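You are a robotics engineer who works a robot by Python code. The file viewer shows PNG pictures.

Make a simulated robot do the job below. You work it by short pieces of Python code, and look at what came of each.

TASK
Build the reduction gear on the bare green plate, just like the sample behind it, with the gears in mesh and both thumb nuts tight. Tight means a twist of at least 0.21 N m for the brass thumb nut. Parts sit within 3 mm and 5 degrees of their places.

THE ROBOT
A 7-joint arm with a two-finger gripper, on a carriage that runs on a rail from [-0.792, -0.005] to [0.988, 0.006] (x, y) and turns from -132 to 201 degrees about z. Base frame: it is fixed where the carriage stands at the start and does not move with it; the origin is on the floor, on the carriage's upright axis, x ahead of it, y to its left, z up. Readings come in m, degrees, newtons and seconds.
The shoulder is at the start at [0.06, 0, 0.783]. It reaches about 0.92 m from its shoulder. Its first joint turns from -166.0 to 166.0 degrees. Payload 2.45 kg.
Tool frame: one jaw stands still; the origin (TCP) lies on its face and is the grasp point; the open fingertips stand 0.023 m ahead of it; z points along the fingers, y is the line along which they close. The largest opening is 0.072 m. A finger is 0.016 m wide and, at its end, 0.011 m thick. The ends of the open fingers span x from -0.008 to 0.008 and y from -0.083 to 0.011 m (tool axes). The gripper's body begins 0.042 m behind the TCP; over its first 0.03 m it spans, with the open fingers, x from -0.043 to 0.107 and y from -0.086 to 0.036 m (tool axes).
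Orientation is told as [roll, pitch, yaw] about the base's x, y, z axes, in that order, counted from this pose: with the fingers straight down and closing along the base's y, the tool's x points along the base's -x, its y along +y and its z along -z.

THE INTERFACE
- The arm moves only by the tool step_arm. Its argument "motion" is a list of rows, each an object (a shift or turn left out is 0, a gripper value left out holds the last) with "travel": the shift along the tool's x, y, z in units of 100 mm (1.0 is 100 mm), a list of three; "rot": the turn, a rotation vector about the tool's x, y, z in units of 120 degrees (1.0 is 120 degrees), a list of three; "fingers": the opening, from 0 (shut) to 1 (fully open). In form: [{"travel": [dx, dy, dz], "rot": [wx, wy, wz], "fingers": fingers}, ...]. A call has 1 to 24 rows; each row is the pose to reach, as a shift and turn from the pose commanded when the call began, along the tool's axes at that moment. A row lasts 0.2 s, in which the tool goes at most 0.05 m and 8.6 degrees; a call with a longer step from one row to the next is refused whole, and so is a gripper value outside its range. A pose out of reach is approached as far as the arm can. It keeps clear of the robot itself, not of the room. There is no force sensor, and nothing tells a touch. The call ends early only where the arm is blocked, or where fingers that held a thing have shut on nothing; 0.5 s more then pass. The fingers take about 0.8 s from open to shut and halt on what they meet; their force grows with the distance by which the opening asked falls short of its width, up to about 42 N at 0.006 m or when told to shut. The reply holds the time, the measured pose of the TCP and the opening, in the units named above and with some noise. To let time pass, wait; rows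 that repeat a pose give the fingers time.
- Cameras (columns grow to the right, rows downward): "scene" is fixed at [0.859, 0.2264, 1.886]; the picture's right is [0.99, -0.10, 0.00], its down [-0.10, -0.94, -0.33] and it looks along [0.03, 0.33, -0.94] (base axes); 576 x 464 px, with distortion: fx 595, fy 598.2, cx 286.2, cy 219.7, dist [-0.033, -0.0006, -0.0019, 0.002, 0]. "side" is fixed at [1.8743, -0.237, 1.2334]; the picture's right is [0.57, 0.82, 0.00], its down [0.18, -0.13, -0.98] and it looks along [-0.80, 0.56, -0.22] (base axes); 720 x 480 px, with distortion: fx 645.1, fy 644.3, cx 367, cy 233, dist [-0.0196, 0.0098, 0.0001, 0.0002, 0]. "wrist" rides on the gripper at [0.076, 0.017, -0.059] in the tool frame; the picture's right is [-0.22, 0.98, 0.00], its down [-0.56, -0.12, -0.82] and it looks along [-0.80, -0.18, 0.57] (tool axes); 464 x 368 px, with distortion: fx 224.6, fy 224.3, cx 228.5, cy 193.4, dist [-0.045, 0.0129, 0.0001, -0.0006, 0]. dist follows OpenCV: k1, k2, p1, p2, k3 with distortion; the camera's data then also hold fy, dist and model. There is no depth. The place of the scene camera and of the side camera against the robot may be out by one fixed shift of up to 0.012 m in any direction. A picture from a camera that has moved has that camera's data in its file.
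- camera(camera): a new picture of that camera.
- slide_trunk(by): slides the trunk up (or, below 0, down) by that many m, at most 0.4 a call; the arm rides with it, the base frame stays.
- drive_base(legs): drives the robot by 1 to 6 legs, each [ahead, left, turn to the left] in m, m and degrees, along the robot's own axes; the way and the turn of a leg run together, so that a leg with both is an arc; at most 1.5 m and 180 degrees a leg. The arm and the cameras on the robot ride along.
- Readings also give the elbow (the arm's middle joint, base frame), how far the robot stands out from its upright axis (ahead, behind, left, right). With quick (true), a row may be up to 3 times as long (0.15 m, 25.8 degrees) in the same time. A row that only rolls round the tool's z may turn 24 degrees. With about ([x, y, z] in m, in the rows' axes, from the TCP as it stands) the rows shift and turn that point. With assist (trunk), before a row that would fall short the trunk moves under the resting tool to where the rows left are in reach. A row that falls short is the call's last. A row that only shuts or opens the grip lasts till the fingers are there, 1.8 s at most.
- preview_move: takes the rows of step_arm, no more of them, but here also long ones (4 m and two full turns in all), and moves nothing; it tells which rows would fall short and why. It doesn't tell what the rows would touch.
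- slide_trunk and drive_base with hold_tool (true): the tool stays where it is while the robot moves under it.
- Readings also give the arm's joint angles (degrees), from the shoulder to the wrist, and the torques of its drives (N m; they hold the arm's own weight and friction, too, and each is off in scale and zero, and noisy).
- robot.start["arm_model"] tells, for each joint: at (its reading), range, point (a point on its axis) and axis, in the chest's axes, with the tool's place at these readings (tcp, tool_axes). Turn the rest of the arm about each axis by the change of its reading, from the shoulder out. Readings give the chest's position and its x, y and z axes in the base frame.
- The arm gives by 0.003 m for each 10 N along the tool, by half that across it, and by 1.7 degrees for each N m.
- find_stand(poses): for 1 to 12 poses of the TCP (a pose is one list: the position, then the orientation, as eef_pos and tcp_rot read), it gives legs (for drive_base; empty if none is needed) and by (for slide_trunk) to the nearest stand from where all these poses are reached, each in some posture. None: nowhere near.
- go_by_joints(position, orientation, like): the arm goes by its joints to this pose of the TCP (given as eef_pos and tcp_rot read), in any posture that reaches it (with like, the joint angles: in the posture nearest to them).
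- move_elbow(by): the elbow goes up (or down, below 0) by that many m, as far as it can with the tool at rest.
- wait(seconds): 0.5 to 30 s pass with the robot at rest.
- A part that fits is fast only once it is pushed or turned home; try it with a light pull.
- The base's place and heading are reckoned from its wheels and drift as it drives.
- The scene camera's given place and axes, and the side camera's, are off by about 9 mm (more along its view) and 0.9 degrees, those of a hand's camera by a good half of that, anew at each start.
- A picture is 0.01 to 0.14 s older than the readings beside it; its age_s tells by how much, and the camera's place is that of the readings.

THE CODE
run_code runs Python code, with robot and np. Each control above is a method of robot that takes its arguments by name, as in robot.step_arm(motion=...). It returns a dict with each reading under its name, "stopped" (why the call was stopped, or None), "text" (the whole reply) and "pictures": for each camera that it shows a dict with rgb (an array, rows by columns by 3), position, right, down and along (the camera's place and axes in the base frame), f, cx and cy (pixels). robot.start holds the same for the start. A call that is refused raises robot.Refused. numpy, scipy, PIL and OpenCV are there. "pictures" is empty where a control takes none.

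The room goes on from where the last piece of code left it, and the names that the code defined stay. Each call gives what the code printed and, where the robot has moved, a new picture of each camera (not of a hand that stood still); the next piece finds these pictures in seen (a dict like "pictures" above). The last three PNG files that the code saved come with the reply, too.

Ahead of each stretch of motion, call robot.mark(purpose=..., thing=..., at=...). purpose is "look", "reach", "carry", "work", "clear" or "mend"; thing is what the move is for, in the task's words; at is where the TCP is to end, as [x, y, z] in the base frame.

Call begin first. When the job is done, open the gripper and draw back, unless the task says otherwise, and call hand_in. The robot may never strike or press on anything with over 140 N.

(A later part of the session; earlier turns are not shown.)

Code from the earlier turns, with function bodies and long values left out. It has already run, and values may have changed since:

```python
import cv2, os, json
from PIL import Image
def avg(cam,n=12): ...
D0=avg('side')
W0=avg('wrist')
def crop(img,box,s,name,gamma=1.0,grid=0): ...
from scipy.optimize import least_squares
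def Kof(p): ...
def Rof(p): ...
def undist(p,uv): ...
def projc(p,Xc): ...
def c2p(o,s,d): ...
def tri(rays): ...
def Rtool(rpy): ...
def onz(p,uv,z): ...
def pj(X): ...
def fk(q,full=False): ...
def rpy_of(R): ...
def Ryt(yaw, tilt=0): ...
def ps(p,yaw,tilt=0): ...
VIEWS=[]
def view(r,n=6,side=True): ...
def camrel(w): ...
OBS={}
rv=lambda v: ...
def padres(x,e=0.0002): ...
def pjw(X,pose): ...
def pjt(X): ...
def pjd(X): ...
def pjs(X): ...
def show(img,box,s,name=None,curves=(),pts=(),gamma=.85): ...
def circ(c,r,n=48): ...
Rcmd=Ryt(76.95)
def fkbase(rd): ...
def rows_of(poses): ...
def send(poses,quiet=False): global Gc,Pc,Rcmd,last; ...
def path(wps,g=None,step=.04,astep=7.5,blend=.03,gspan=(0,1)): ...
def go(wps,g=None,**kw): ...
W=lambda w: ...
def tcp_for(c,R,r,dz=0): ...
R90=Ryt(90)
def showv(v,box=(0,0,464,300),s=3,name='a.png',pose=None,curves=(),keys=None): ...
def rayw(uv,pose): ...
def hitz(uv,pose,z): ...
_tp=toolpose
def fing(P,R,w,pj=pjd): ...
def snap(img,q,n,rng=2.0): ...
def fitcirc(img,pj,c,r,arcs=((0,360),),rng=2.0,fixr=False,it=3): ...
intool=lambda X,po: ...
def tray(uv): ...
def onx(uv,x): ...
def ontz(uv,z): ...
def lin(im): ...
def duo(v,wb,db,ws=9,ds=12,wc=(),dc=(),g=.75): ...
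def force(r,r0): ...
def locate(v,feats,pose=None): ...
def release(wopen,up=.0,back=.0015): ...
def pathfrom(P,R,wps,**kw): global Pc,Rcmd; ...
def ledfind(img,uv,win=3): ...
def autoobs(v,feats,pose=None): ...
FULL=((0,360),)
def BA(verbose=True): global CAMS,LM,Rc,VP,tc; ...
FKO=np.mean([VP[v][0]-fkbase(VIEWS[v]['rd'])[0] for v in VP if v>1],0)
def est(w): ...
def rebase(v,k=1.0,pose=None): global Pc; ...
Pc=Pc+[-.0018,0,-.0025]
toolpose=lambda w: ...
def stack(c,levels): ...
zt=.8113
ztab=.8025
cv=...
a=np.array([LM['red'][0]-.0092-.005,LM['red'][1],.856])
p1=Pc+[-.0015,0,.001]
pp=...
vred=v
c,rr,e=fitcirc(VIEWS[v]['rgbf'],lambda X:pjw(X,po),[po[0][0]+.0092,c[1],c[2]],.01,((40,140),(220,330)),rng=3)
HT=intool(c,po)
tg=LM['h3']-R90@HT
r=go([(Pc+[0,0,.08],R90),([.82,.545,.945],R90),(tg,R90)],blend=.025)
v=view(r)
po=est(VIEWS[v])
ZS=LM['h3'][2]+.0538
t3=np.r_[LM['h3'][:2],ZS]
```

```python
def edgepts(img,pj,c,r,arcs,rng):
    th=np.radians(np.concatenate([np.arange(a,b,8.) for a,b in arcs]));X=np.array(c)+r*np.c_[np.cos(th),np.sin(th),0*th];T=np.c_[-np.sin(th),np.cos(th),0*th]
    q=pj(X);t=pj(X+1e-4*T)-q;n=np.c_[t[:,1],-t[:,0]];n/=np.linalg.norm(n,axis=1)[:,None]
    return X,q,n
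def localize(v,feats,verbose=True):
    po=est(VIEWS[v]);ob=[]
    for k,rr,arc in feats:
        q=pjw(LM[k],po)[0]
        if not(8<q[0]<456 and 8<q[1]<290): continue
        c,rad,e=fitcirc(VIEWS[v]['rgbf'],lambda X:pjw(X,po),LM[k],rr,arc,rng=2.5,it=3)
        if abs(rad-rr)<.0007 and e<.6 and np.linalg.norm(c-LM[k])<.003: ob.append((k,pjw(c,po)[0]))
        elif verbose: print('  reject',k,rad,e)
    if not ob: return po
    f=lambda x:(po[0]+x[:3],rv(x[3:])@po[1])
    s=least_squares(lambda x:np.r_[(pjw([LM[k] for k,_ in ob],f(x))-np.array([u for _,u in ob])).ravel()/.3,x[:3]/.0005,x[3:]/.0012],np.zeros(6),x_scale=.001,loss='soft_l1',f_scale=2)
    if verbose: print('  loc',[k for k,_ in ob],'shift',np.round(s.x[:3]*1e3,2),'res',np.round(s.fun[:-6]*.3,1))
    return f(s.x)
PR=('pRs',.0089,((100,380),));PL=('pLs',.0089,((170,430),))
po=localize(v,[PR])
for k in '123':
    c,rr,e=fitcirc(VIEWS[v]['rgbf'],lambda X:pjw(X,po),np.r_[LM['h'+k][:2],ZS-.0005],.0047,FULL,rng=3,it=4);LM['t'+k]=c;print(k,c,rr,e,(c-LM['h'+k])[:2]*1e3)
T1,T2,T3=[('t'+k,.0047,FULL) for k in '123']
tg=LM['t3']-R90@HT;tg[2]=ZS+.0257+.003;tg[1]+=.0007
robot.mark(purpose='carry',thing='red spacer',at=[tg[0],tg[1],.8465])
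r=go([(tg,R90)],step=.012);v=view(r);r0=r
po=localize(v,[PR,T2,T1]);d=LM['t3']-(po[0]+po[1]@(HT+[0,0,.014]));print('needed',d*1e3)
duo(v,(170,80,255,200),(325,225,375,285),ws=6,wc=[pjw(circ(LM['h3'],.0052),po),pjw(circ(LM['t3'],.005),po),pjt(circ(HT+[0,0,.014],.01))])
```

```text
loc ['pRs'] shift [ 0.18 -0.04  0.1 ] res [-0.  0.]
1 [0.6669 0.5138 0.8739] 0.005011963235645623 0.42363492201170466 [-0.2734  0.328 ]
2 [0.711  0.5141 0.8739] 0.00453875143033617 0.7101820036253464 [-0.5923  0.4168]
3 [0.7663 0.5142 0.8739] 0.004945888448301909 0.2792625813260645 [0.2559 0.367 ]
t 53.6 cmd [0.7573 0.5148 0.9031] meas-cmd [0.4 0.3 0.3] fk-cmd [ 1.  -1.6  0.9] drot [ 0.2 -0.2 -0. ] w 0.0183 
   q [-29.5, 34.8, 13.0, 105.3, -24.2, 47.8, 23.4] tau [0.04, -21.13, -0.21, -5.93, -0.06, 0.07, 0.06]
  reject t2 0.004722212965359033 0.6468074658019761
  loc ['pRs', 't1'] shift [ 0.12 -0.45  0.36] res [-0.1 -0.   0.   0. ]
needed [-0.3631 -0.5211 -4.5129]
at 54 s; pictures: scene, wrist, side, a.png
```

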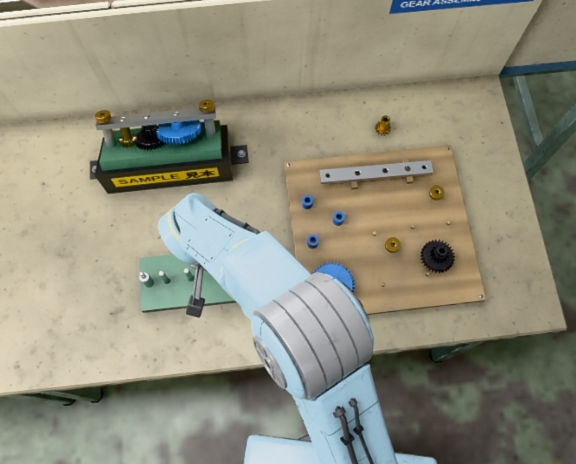

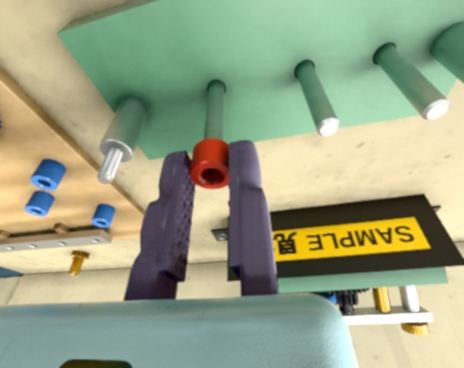

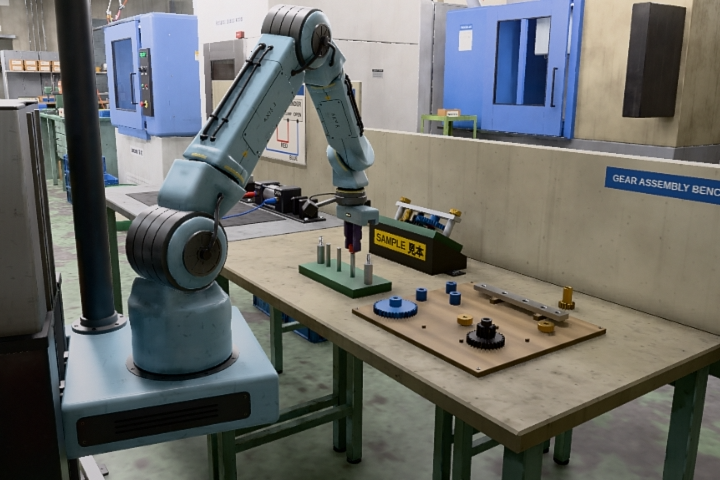

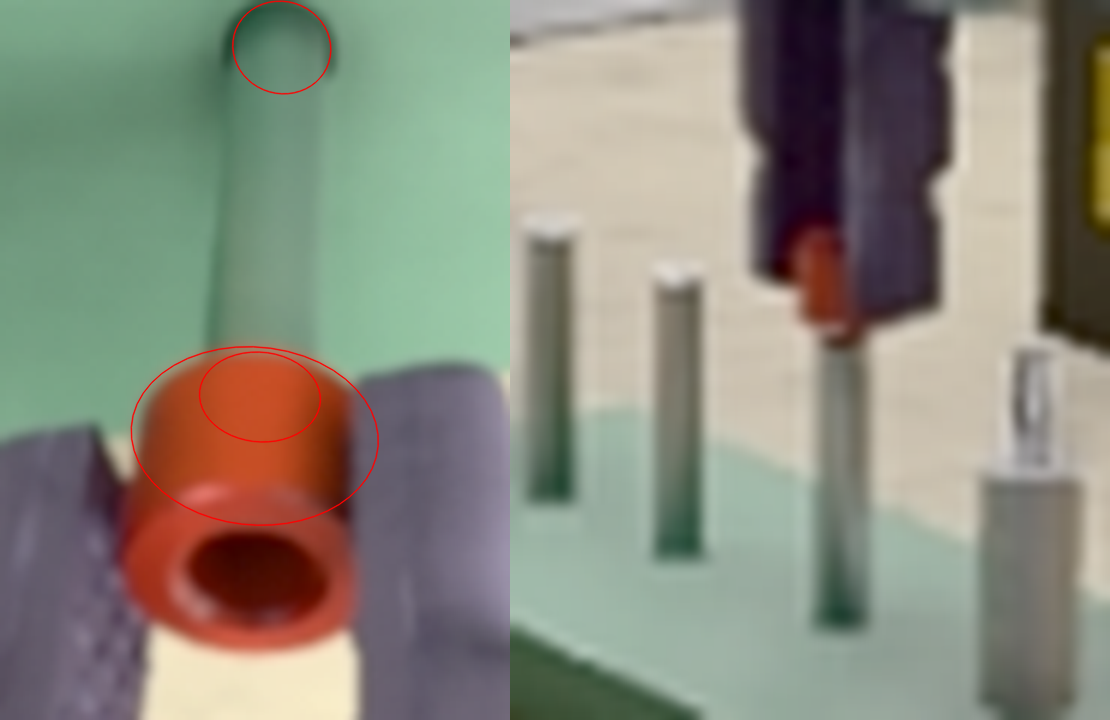

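```python
p=Pc+[-.0003,-.0004,0]
r=go([([p[0],p[1],.8905],R90)],step=.006);F=force(r,r0)
if F[2]<4:
    r=go([([p[0],p[1],.8465],R90)],step=.015);F=force(r,r0)
v=view(r);print(est(VIEWS[v])[0]);duo(v,(60,110,300,300),(325,225,385,295),ws=3,ds=10)
```

```text
t 54.7 cmd [0.757  0.5144 0.8905] meas-cmd [-0.8  0.4  0.1] fk-cmd [ 1.  -0.8 -0.5] drot [ 0.2 -0.2  0.1] w 0.0183 
   q [-29.8, 36.2, 12.6, 105.7, -24.0, 45.7, 24.4] tau [-0.56, -20.62, -0.02, -5.55, -0.01, 0.05, 0.08]
   F on tool [0.7 0.3 1.1] dtau7 0.02
t 55.9 cmd [0.757  0.5144 0.8465] meas-cmd [-0.1  0.4  1.6] fk-cmd [ 0.2 -2.2  2.4] drot [ 0.1 -0.2 -0. ] w 0.0183 
   q [-31.0, 40.3, 11.2, 106.9, -23.7, 39.5, 27.5] tau [0.07, -22.28, 0.3, -5.55, 0.1, -0.24, 0.09]
   F on tool [ 0.6  0.1 -1.6] dtau7 0.03
[0.7566 0.514  0.8485]
at 56 s; pictures: scene, wrist, side, a.png
```

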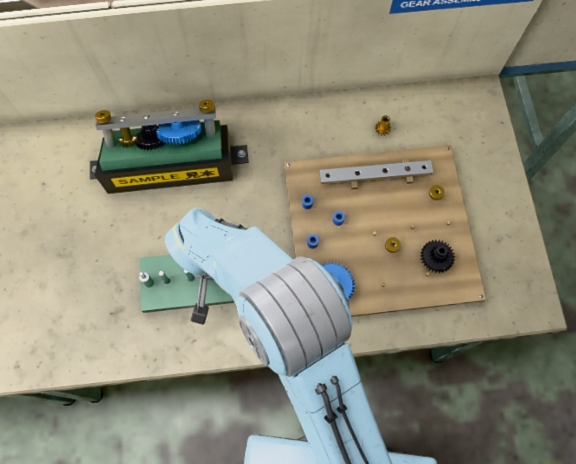

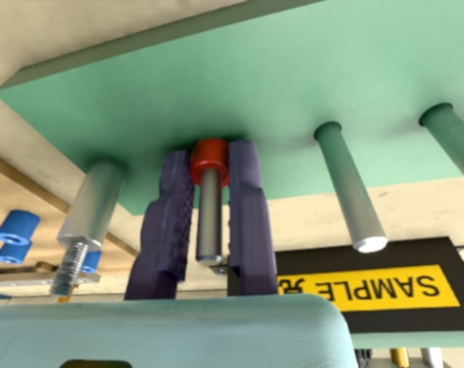

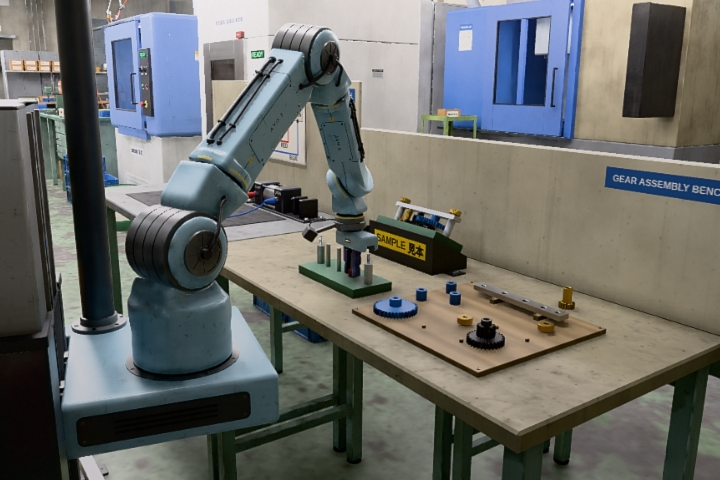

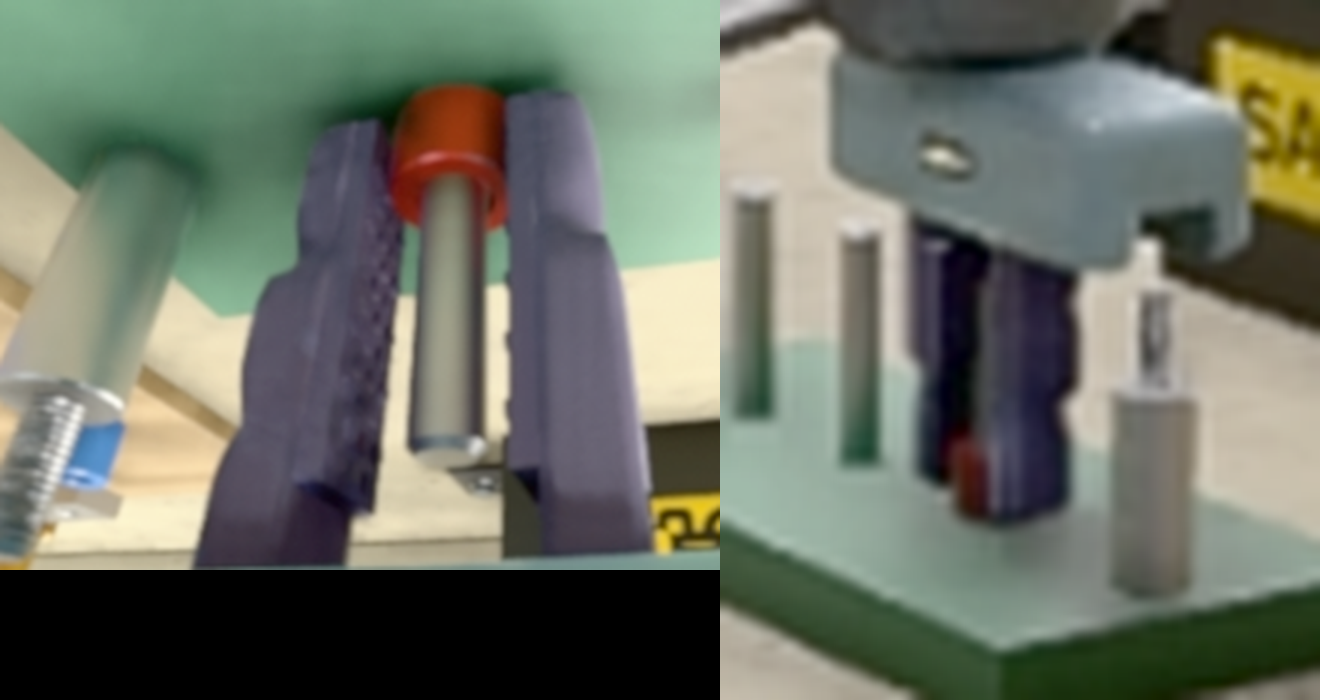

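```python
po=est(VIEWS[vred]);c,rr,e=fitcirc(VIEWS[vred]['rgbf'],lambda X:pjw(X,po),LM['pin'],.0087,((-10,190),),rng=3);print(c,rr,e,LM['pin'])
pinc=np.r_[(c[:2]+LM['pin'][:2])/2,.830]
p=Pc-[0,0,.001]
robot.mark(purpose='clear',thing='red spacer',at=p.tolist())
r=send([(p,R90,None),(p,R90,W(.029))])
RP=Ryt(90,15);GP=np.array([0,-.008,.011])
g=pinc-RP@GP;a=g+[-.005,0,.005]
robot.mark(purpose='reach',thing='brass pinion',at=g.tolist())
p1=Pc+[-.0015,0,.001]
pp=[(p1,R90,None)]+pathfrom(p1,R90,[([p1[0],p1[1],.94],R90),([.92,.625,.935],Ryt(90,6)),([a[0],a[1]-.008,.905],RP),(a,RP)],blend=.022)
print(len(pp),robot.preview_move(motion=rows_of(pp))['text'])
r=send(pp);v=view(r)
po=est(VIEWS[v]);c,rr,e=fitcirc(VIEWS[v]['rgbf'],lambda X:pjw(X,po),np.r_[pinc[:2],LM['pin'][2]],.0087,((-10,190),),rng=3)
print(c,rr,e,'in tool',intool(c,po)*1e3)
cv=stack(c,[(c[2],rr),(ztab+.010,rr),(ztab,.016)])
duo(v,(150,100,280,220),(540,250,600,330),ws=6,ds=9,wc=[pjw(x,po) for x in cv],dc=[pjd(x) for x in cv]+fing(*po,.029))
```

```text
[1.1186 0.79   0.8427] 0.00881792458289269 0.35339440788194576 [1.1178 0.7908 0.8427]
t 56.6 cmd [0.757  0.5144 0.8455] meas-cmd [-1.  -0.1  2.3] fk-cmd [ 0.6 -1.4  1.2] drot [ 0.2 -0.2 -0. ] w 0.0285 
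   q [-30.9, 40.6, 11.2, 106.8, -23.7, 39.3, 27.5] tau [-0.33, -22.21, -0.24, -4.69, -0.04, 0.06, 0.09]
17 every row is in reach
t 60.5 cmd [1.1052 0.7875 0.8456] meas-cmd [ 0.2 -2.4 -0.5] fk-cmd [-0.  -3.8 -0.4] drot [-0.2  -0.19 -0.25] w 0.0285 
   q [3.1, 64.6, 13.3, 53.4, -27.3, 56.6, -19.8] tau [-0.64, -29.95, 0.09, -8.27, -0.12, -0.21, 0.07]
[1.1182 0.7873 0.8427] 0.009777500549326315 0.4445920874323093 in tool [ -1.5257 -13.5577   2.7652]
at 60 s; pictures: scene, wrist, side, a.png
```

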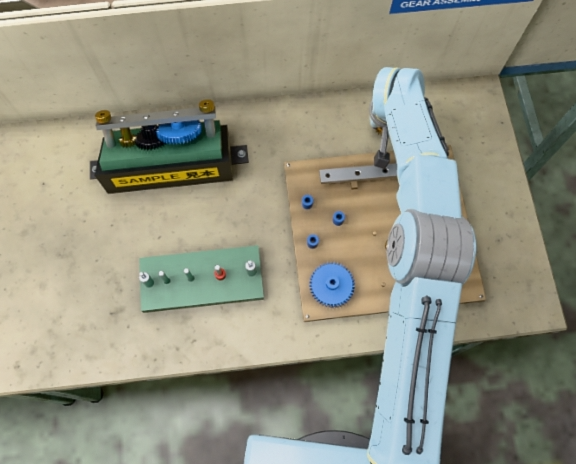

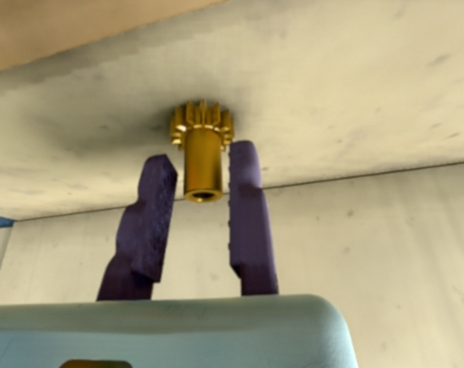

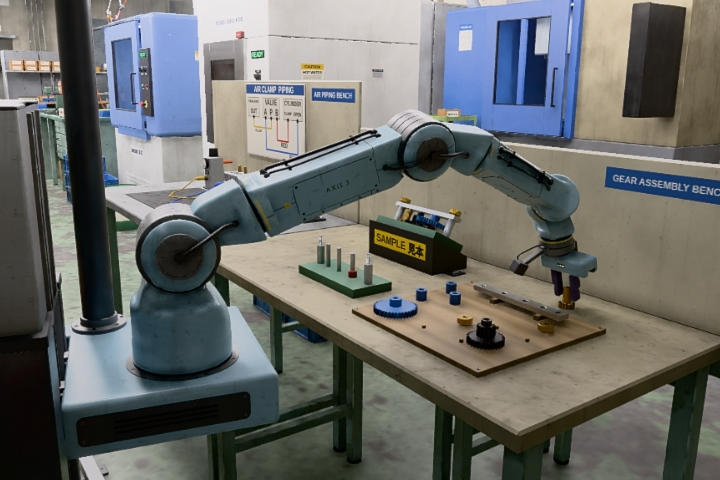

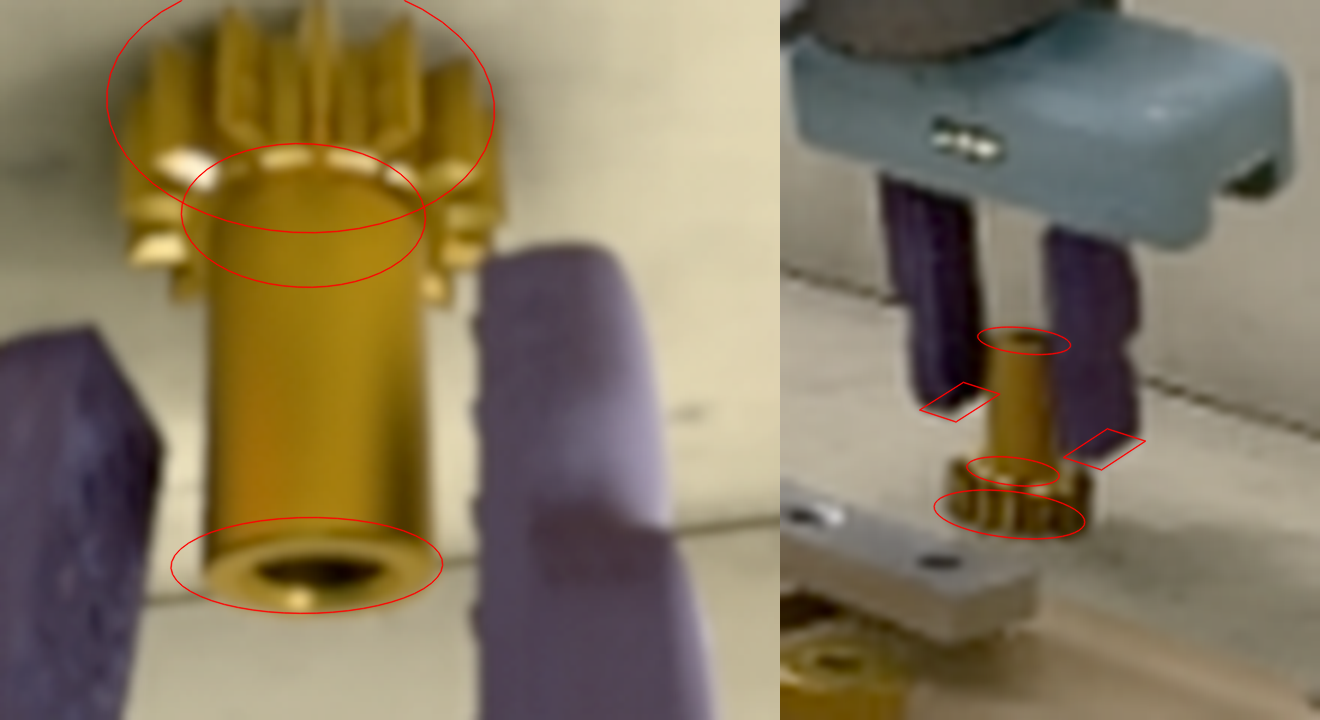

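```python
vp=v;uv=np.array([150+320/6-.5,100+572/6-.5])
c=hitz(uv,po,LM['pin'][2]);print(c,intool(c,po)*1e3,po[0],_tp(VIEWS[v])[0])
c0=np.r_[pinc[:2],LM['pin'][2]];print('model',intool(c0,po)*1e3)
cv=stack(c0,[(c0[2],.0086),(ztab+.010,.0086),(ztab,.016)])
duo(v,(150,90,280,220),(540,250,600,330),ws=6,ds=9,wc=[pjw(x,po) for x in cv],dc=[pjd(x) for x in cv]+fing(*po,.029))
```

```text
[1.1175 0.788  0.8427] [ -2.2151 -12.9022   2.9459] [1.1046 0.7851 0.8449] [1.1049 0.7847 0.8455]
model [ -4.523  -13.5761   3.5594]
at 60 s; pictures: a.png
```

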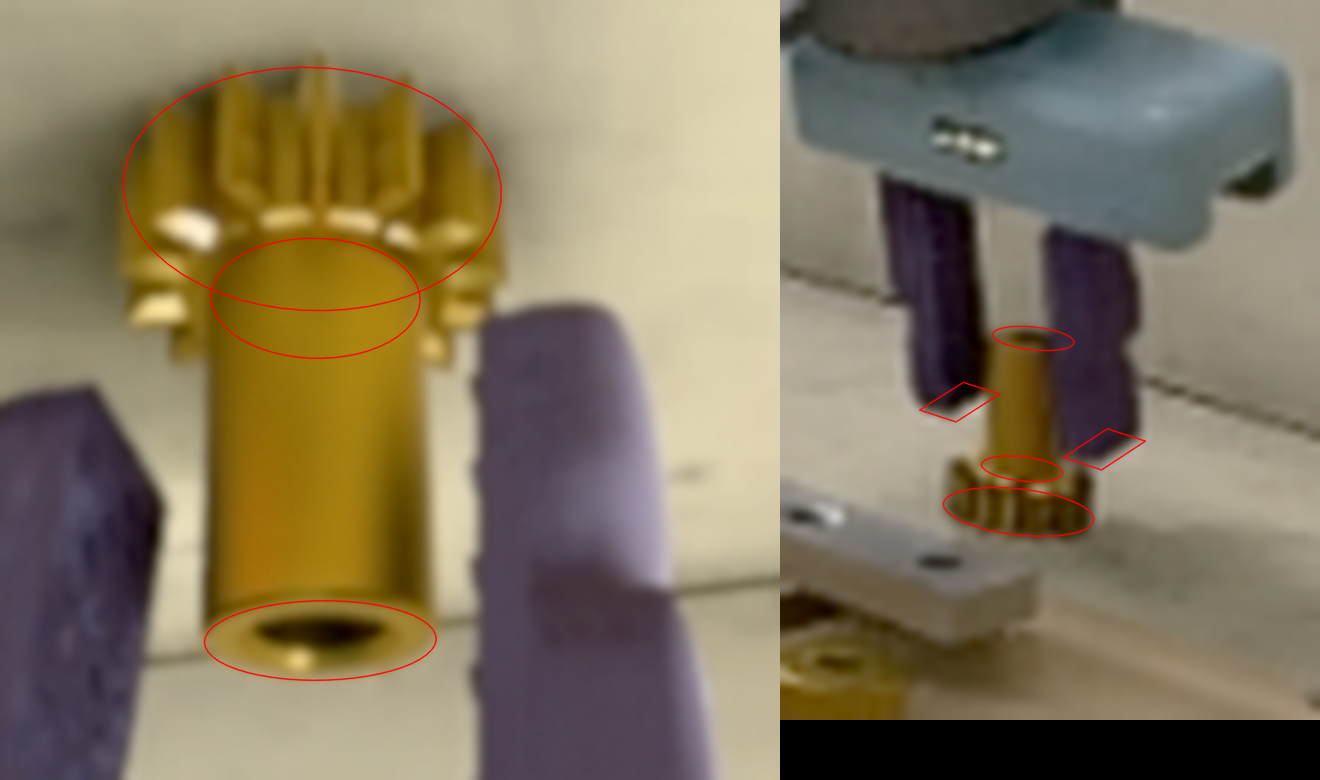

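```python
tg=g+[.0002,.0004,-.0003]
r=send([((Pc+tg)/2,RP,None),(tg,RP,None),(tg,RP,0)]);v=view(r);vg=v
po=est(VIEWS[v]);print(po[0],'model top in tool',intool(c0,po)*1e3)
duo(v,(150,90,280,220),(540,250,600,330),ws=6,ds=9,wc=[pjw(x,po) for x in cv],dc=[pjd(x) for x in cv]+fing(*po,.017))
```

```text
t 61.8 cmd [1.1104 0.7879 0.8403] meas-cmd [-1.9 -0.6 -0.4] fk-cmd [-0.3 -3.2 -0.5] drot [-0.2  -0.19 -0.25] w 0.0167 
   q [3.4, 65.4, 13.3, 52.6, -27.3, 56.6, -20.3] tau [-0.35, -30.57, 0.29, -8.22, -0.06, -0.21, 0.01]
[1.1092 0.7866 0.8395] model top in tool [-4.5258 -8.9817 -2.0997]
at 62 s; pictures: scene, wrist, side, a.png
```

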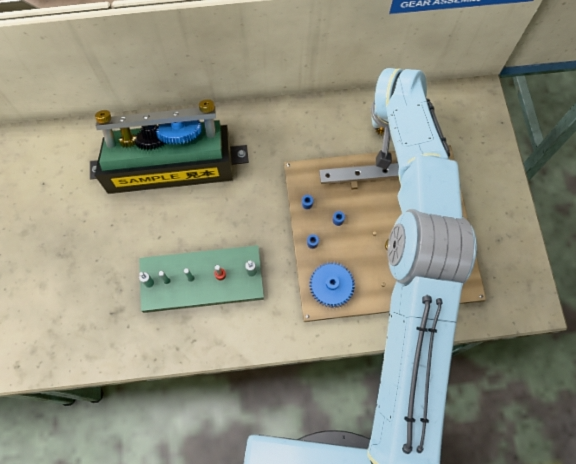

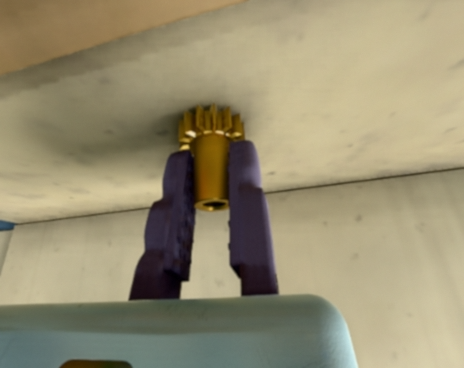

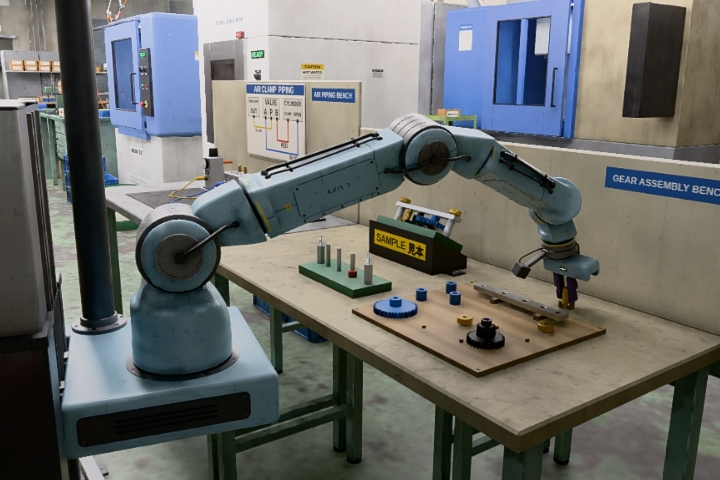

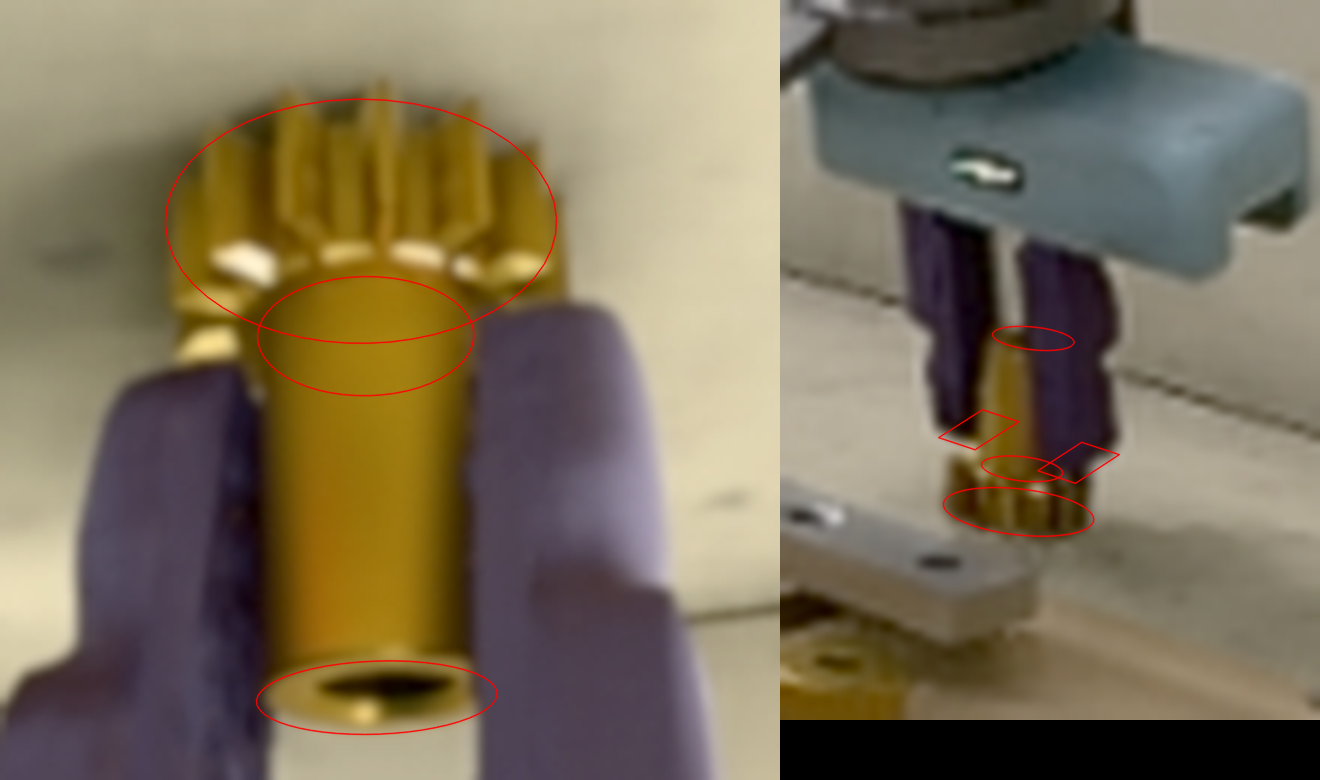

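```python
Rg=po[1].copy();top0=intool(c0,po);cc=lambda L,o,s:np.array(L,float)/s-.5+np.array(o)
ob=cc([(384,690),(215,118),(290,86),(383,78),(475,96),(538,141)],(150,90),6)
def f(x):
    top=x[:3];h,rr,ph=x[3:6];an=ph+np.radians(360/14)*np.array([2,1,0,-1,-2])
    pts=np.vstack([top,top+np.c_[rr*np.cos(an),rr*np.sin(an),-h+0*an]@Rg])
    return np.r_[(pjt(pts)-ob).ravel()/.4,(top-top0)[[0,2]]/.001,(top[1]+.00835)/.0002,(h-.041)/.0007,(rr-.016)/.0002]
s=least_squares(f,np.r_[top0,.041,.016,np.radians(-108)],x_scale=[.001]*5+[.1]);print(s.x[:5]*1e3,np.degrees(s.x[5]),np.round(s.fun,1))
HP=s.x[:3]+np.array([0,0,-s.x[3]])@Rg;print('bottom in tool',HP*1e3, 'rel world',Rg@HP*1e3)
RQ=Ryt(155,15)
tg=LM['t1']+[0,0,.022]-RQ@HP
robot.mark(purpose='carry',thing='brass pinion',at=tg.tolist())
pp=path([(Pc+[0,-.005,.07],RP),([.9,.62,.955],Ryt(115,15)),([tg[0]+.015,tg[1]+.005,.96],RQ),(tg,RQ)],blend=.025)
print(len(pp),robot.preview_move(motion=rows_of(pp))['text'])
r=send(pp);v=view(r);r0=r
po=est(VIEWS[v]);print('needed',(LM['t1']-(po[0]+po[1]@HP))*1e3,'axis',po[1]@Rg.T@[0,0,1])
A=showv(v,(60,0,400,200),4,'b.png',pose=po)
```

```text
[-4.0504 -8.4081 -1.5503 41.5719 15.8117] -110.95496378888534 [-0.1 -0.1 -0.5  1.8 -0.3 -0.6  1.1 -1.2  0.4  0.2 -0.4  0.1  0.5  0.5 -0.3  0.8 -0.9]
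bottom in tool [ 6.6126 -8.3139 38.6307] rel world [  8.4189   3.4774 -39.0155]
17 every row is in reach
t 65.7 cmd [0.6667 0.5047 0.9349] meas-cmd [2.5 0.1 0.1] fk-cmd [ 2.8 -2.1  0.9] drot [-0.    0.22  0.03] w 0.0167 
   q [-20.9, 35.5, 34.1, 105.1, -31.0, 37.8, -23.4] tau [-0.01, -21.1, 2.44, -6.31, -0.01, -0.34, 0.02]
needed [ -1.9518   0.4437 -22.6019] axis [0.0082 0.0012 1.    ]
{'h1': (597, 116), 'pLs': (736, 440), 'pLt': (747, 549), 'BL': (581, 429), 'FL': (1015, 153), 't1': (607, 374), 't2': (315, 124)}
at 66 s; pictures: scene, wrist, side, b.png
```

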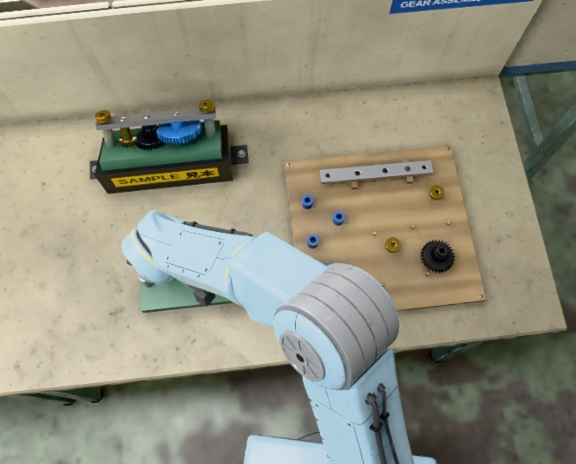

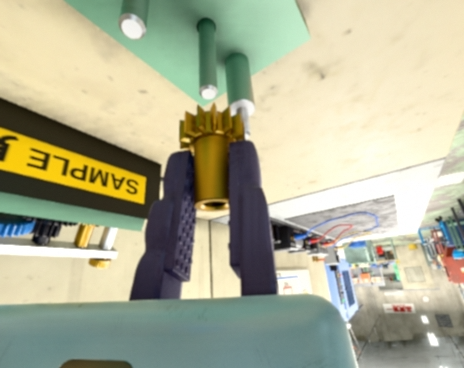

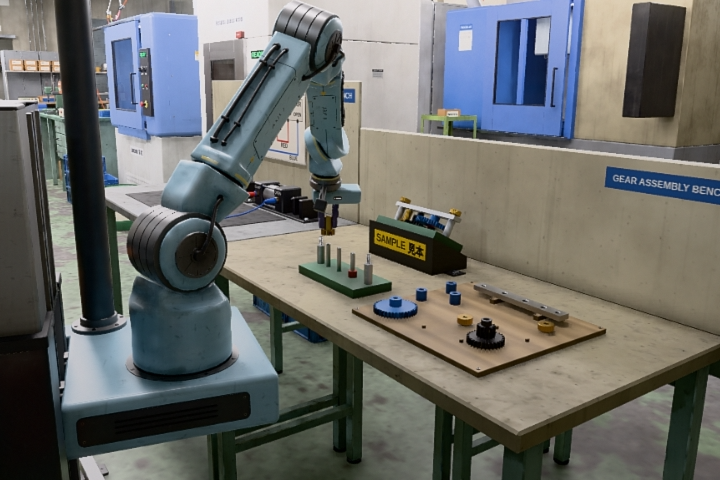

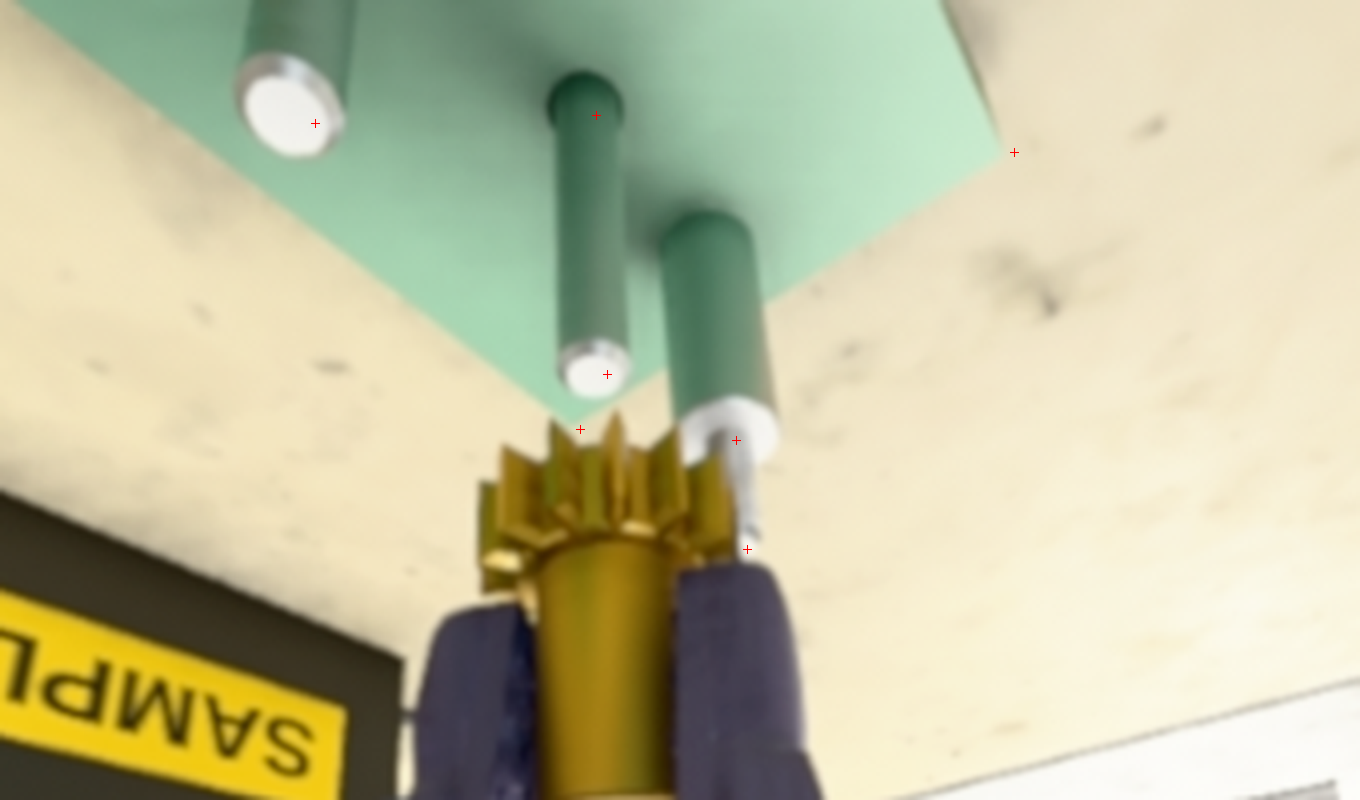

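```python
vq=v
def pnp(v,ob,sp=.002,sr=.002,po=None):
    po=po or est(VIEWS[v]);ks=list(ob);f=lambda x:(po[0]+x[:3],rv(x[3:])@po[1])
    s=least_squares(lambda x:np.r_[(pjw([LM[k] for k in ks],f(x))-np.array([ob[k] for k in ks])).ravel()/.3,x[:3]/sp,x[3:]/sr],np.zeros(6),x_scale=.001,loss='soft_l1',f_scale=2)
    print('  pnp shift',np.round(s.x[:3]*1e3,2),np.round(np.degrees(s.x[3:]),2),'+-',np.round(np.sqrt(np.diag(np.linalg.inv(s.jac.T@s.jac)))[:3]*1e3,2),'res',np.round(s.fun[:-6]*.3,1))
    return f(s.x)
obq=c2p((60,0),4,dict(t2=(290,109),t1=(594,370),h1=(586,108),pLs=(725,433),BL=(571,424),FL=(1003,150)))
pq=pnp(v,obq);print('vis',pq[0],'read',_tp(VIEWS[v])[0],'fk',fkbase(VIEWS[v]['rd'])[0]+FKO)
print('needed',(LM['t1']-(pq[0]+pq[1]@HP))*1e3,'axis',pq[1]@Rg.T@[0,0,1])
b=pq[0]+pq[1]@HP
cv=stack(b,[(b[2],.016),(b[2]+.0415,.009)])
duo(v,(160,70,260,220),(300,200,355,275),ws=6,ds=12,wc=[pjw(x,pq) for x in cv],dc=[pjd(x) for x in cv]+fing(*pq,.017)+[pjd(circ(LM['t1'],.005))])
```

```text
pnp shift [-2.19 -0.86  0.19] [ 0.02 -0.07  0.16] +- [0.2  0.25 0.37] res [ 0.5  0.3 -0.5 -0.8 -0.5  0.  -0.1  0.6  0.   0.3  0.6 -0.7]
vis [0.6667 0.5034 0.9357] read [0.6689 0.5042 0.9359] fk [0.6688 0.5043 0.9353]
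needed [  0.2155   1.2927 -22.7948] axis [0.007  0.0008 1.    ]
at 66 s; pictures: a.png
```

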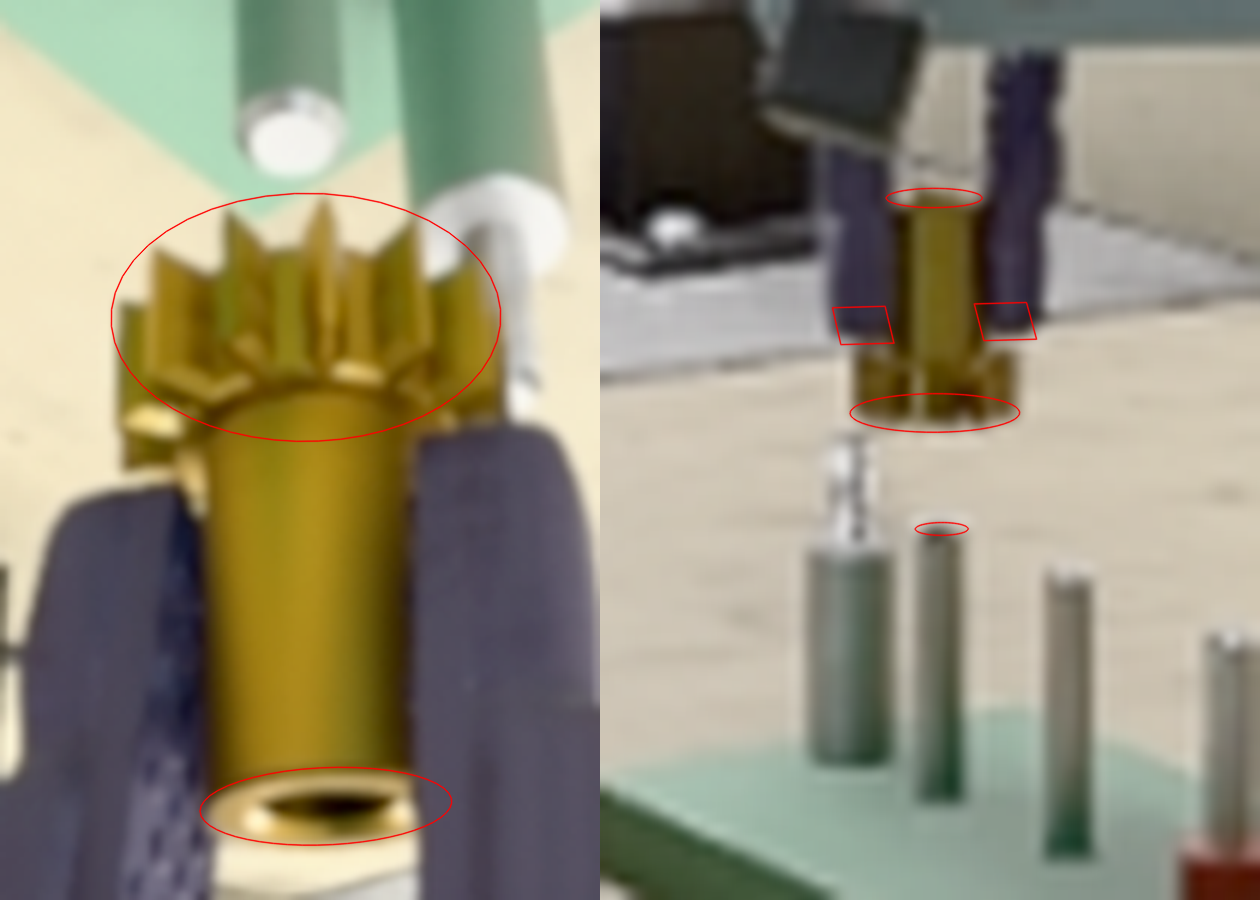

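```python
b=Pc+Rcmd@HP;RQ2=rv([.0008,-.006,0])@RQ
tg=b+[.0015,.0010,-.019]-RQ2@HP
r=go([(tg,RQ2)],step=.01);v=view(r);r0=r
def track(v0,ob,v1,po0,po1,half=7):
    """carry picked points from one view to the next by a plane-warped template match"""
    out={};g0=VIEWS[v0]['rgbf'];g1=VIEWS[v1]['rgbf']
    for k,uv in ob.items():
        X=hitz(uv,po0,LM[k][2]);q=pjw(X,po1)[0]
        if not(12<q[0]<452 and 12<q[1]<290): continue
        st=.25;a=np.arange(-half,half+.01,st);G=np.stack(np.meshgrid(a,a),-1).reshape(-1,2)+q
        o=po1[0]+po1[1]@tc;d=undist(W0,G)@(po1[1]@Rc).T;Xs=o+d*((X[2]-o[2])/d[:,2])[:,None];m=pjw(Xs,po0).reshape(len(a),len(a),2).astype(np.float32)
        T=cv2.remap(g0,m[...,0],m[...,1],cv2.INTER_CUBIC)
        a2=np.arange(-half-4,half+4.01,st);m2=(np.stack(np.meshgrid(a2,a2),-1)+q).astype(np.float32);I=cv2.remap(g1,m2[...,0],m2[...,1],cv2.INTER_CUBIC)
        _,mx,_,loc=cv2.minMaxLoc(cv2.matchTemplate(I,T,cv2.TM_CCOEFF_NORMED))
        print('  ',k,'%.2f'%mx,np.array(loc)*st-4,end=';')
        if mx>.93: out[k]=q+np.array(loc)*st-4
    print();return out
pe=est(VIEWS[v]);p1=(pe[0]+pq[0]-est(VIEWS[vq])[0],pe[1])
ob=track(vq,obq,v,pq,p1);po=pnp(v,ob,.0007,.0015,p1)
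print('needed',(LM['t1']-(po[0]+po[1]@HP))*1e3,'axis',po[1]@Rg.T@[0,0,1])
b=po[0]+po[1]@HP;cv=stack(b,[(b[2],.016)])+[circ(LM['t1'],.005),circ(LM['h1'],.005)]
duo(v,(160,20,260,170),(300,200,355,275),ws=6,ds=12,wc=[pjw(x,po) for x in cv],dc=[pjd(x) for x in cv])
```

```text
t 66.7 cmd [0.668  0.5057 0.9159] meas-cmd [ 1.2 -0.6 -0.4] fk-cmd [ 0.6 -2.6 -0.5] drot [-0.09  0.25 -0.1 ] w 0.0167 
   q [-22.4, 37.3, 32.3, 105.6, -31.8, 35.4, -21.6] tau [0.15, -21.45, 2.12, -6.3, -0.01, -0.24, -0.01]
   t2 0.96 [ 4.   -0.25];   t1 0.30 [-4.   3.5];   h1 0.98 [ 3.25 -0.25];   pLs 0.74 [2.25 0.25];   BL 0.24 [4. 4.];   FL 0.98 [2.5 0. ];
  pnp shift [ 0.7   0.99 -0.03] [ 0.06 -0.1   0.06] +- [0.15 0.23 0.28] res [ 0.2  0.1 -1.5  0.2  0.2 -0.5]
needed [-0.0153 -0.1257 -2.379 ] axis [-0.0009  0.0015  1.    ]
at 67 s; pictures: scene, wrist, side, a.png
```

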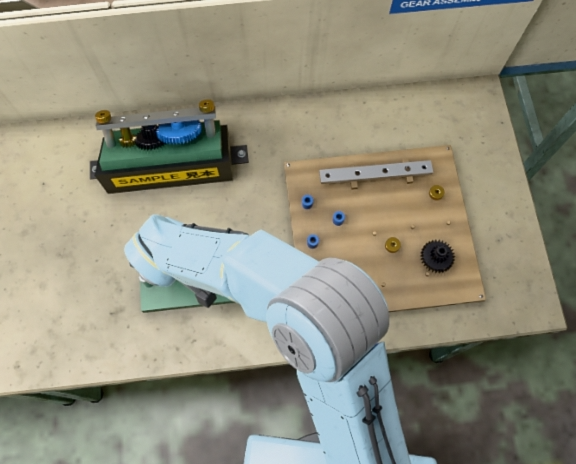

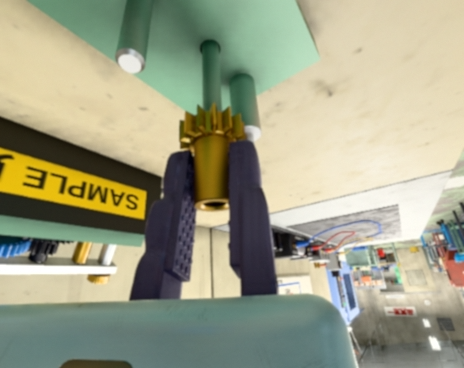

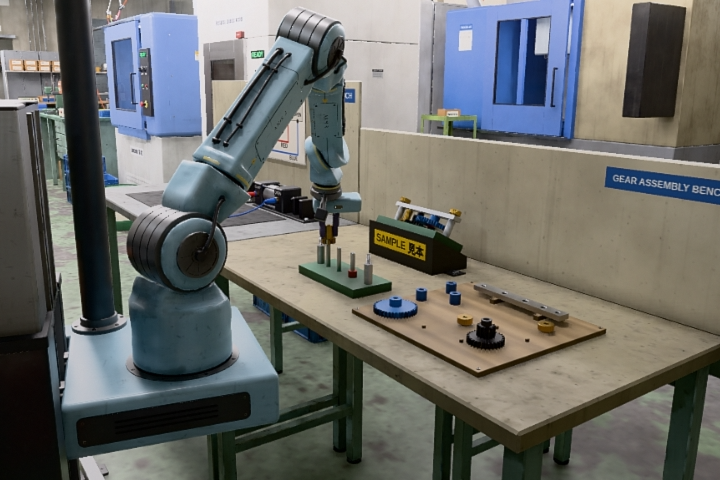

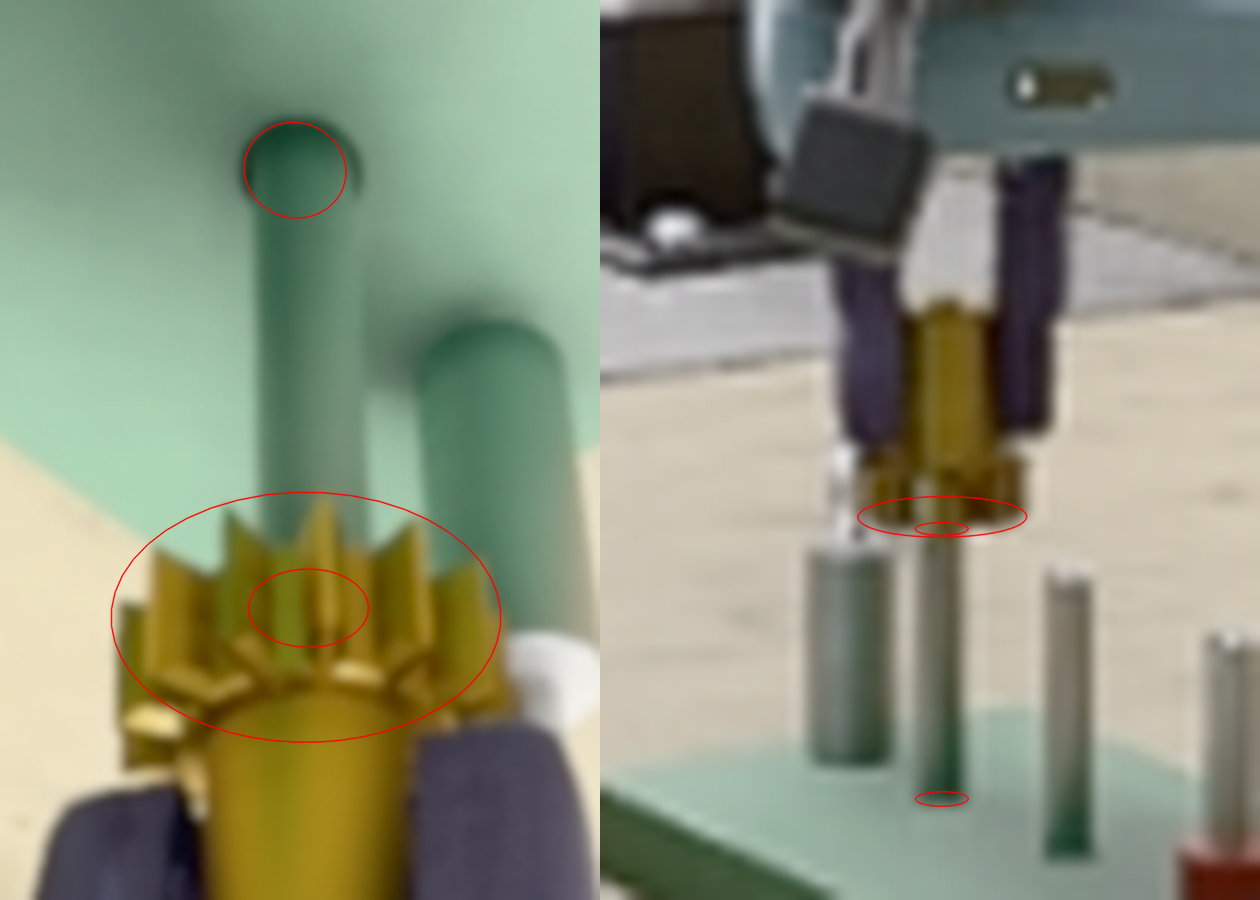

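```python
Image.fromarray(np.hstack([show(VIEWS[k]['rgb'],(175,98,250,218),7) for k in (vg,vq,v)])).save('a.png')
```

```text
at 67 s; pictures: a.png
```

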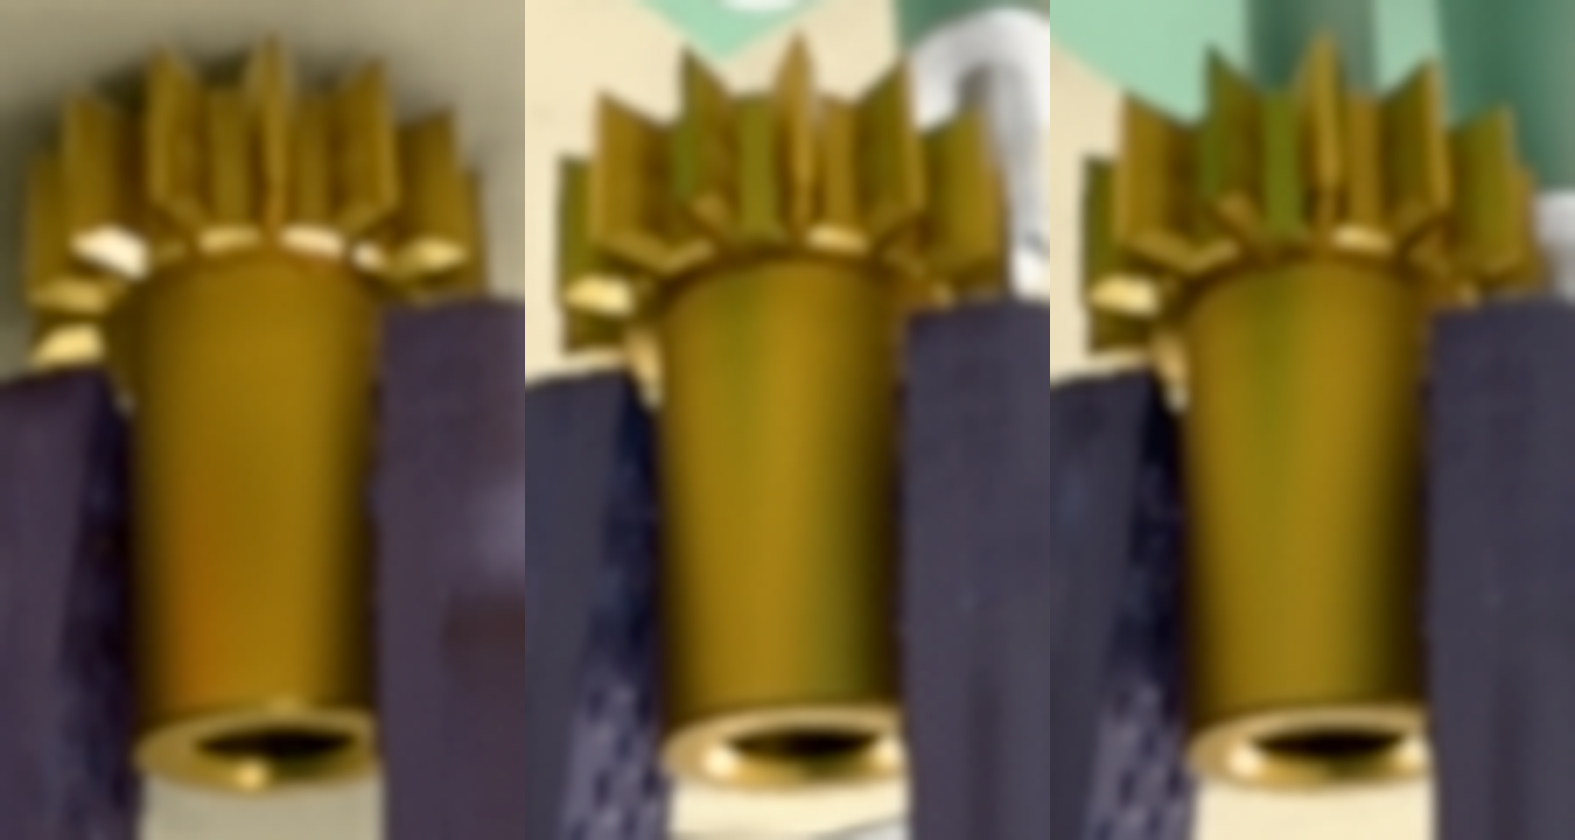

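```python
zend=Pc[2]-(b[2]-LM['h1'][2])-.0005
robot.mark(purpose='carry',thing='brass pinion',at=[Pc[0],Pc[1],zend])
r=go([(Pc+[0,-.0002,-.010],RQ2)],step=.005);F=force(r,r0)
if F[2]<4:
    r=go([([Pc[0],Pc[1],zend],RQ2)],step=.011);F=force(r,r0)
v=view(r);print(est(VIEWS[v])[0]);duo(v,(100,60,320,290),(295,205,365,285),ws=3,ds=9)
```

```text
t 68.0 cmd [0.668  0.5055 0.9059] meas-cmd [-0.8 -0.4 -1.1] fk-cmd [-0.3 -0.9  0.4] drot [-0.09  0.25 -0.1 ] w 0.0167 
   q [-23.0, 38.2, 31.5, 105.7, -32.1, 34.0, -20.8] tau [-0.37, -20.94, 1.97, -6.1, -0.13, -0.35, 0.04]
   F on tool [ 0.8 -0.4  1.4] dtau7 0.05
t 69.5 cmd [0.668  0.5055 0.8598] meas-cmd [ 0.1 -0.4  0.7] fk-cmd [-0.4 -1.8  1.1] drot [-0.26 -0.11 -0.1 ] w 0.0167 
   q [-25.8, 42.2, 27.6, 107.0, -33.2, 27.5, -16.9] tau [0.07, -21.95, 2.81, -7.7, -0.15, -0.83, -0.05]
   F on tool [ 2.2 -2.3 -0.2] dtau7 -0.04
[0.6675 0.5052 0.8605]
at 69 s; pictures: scene, wrist, side, a.png
```

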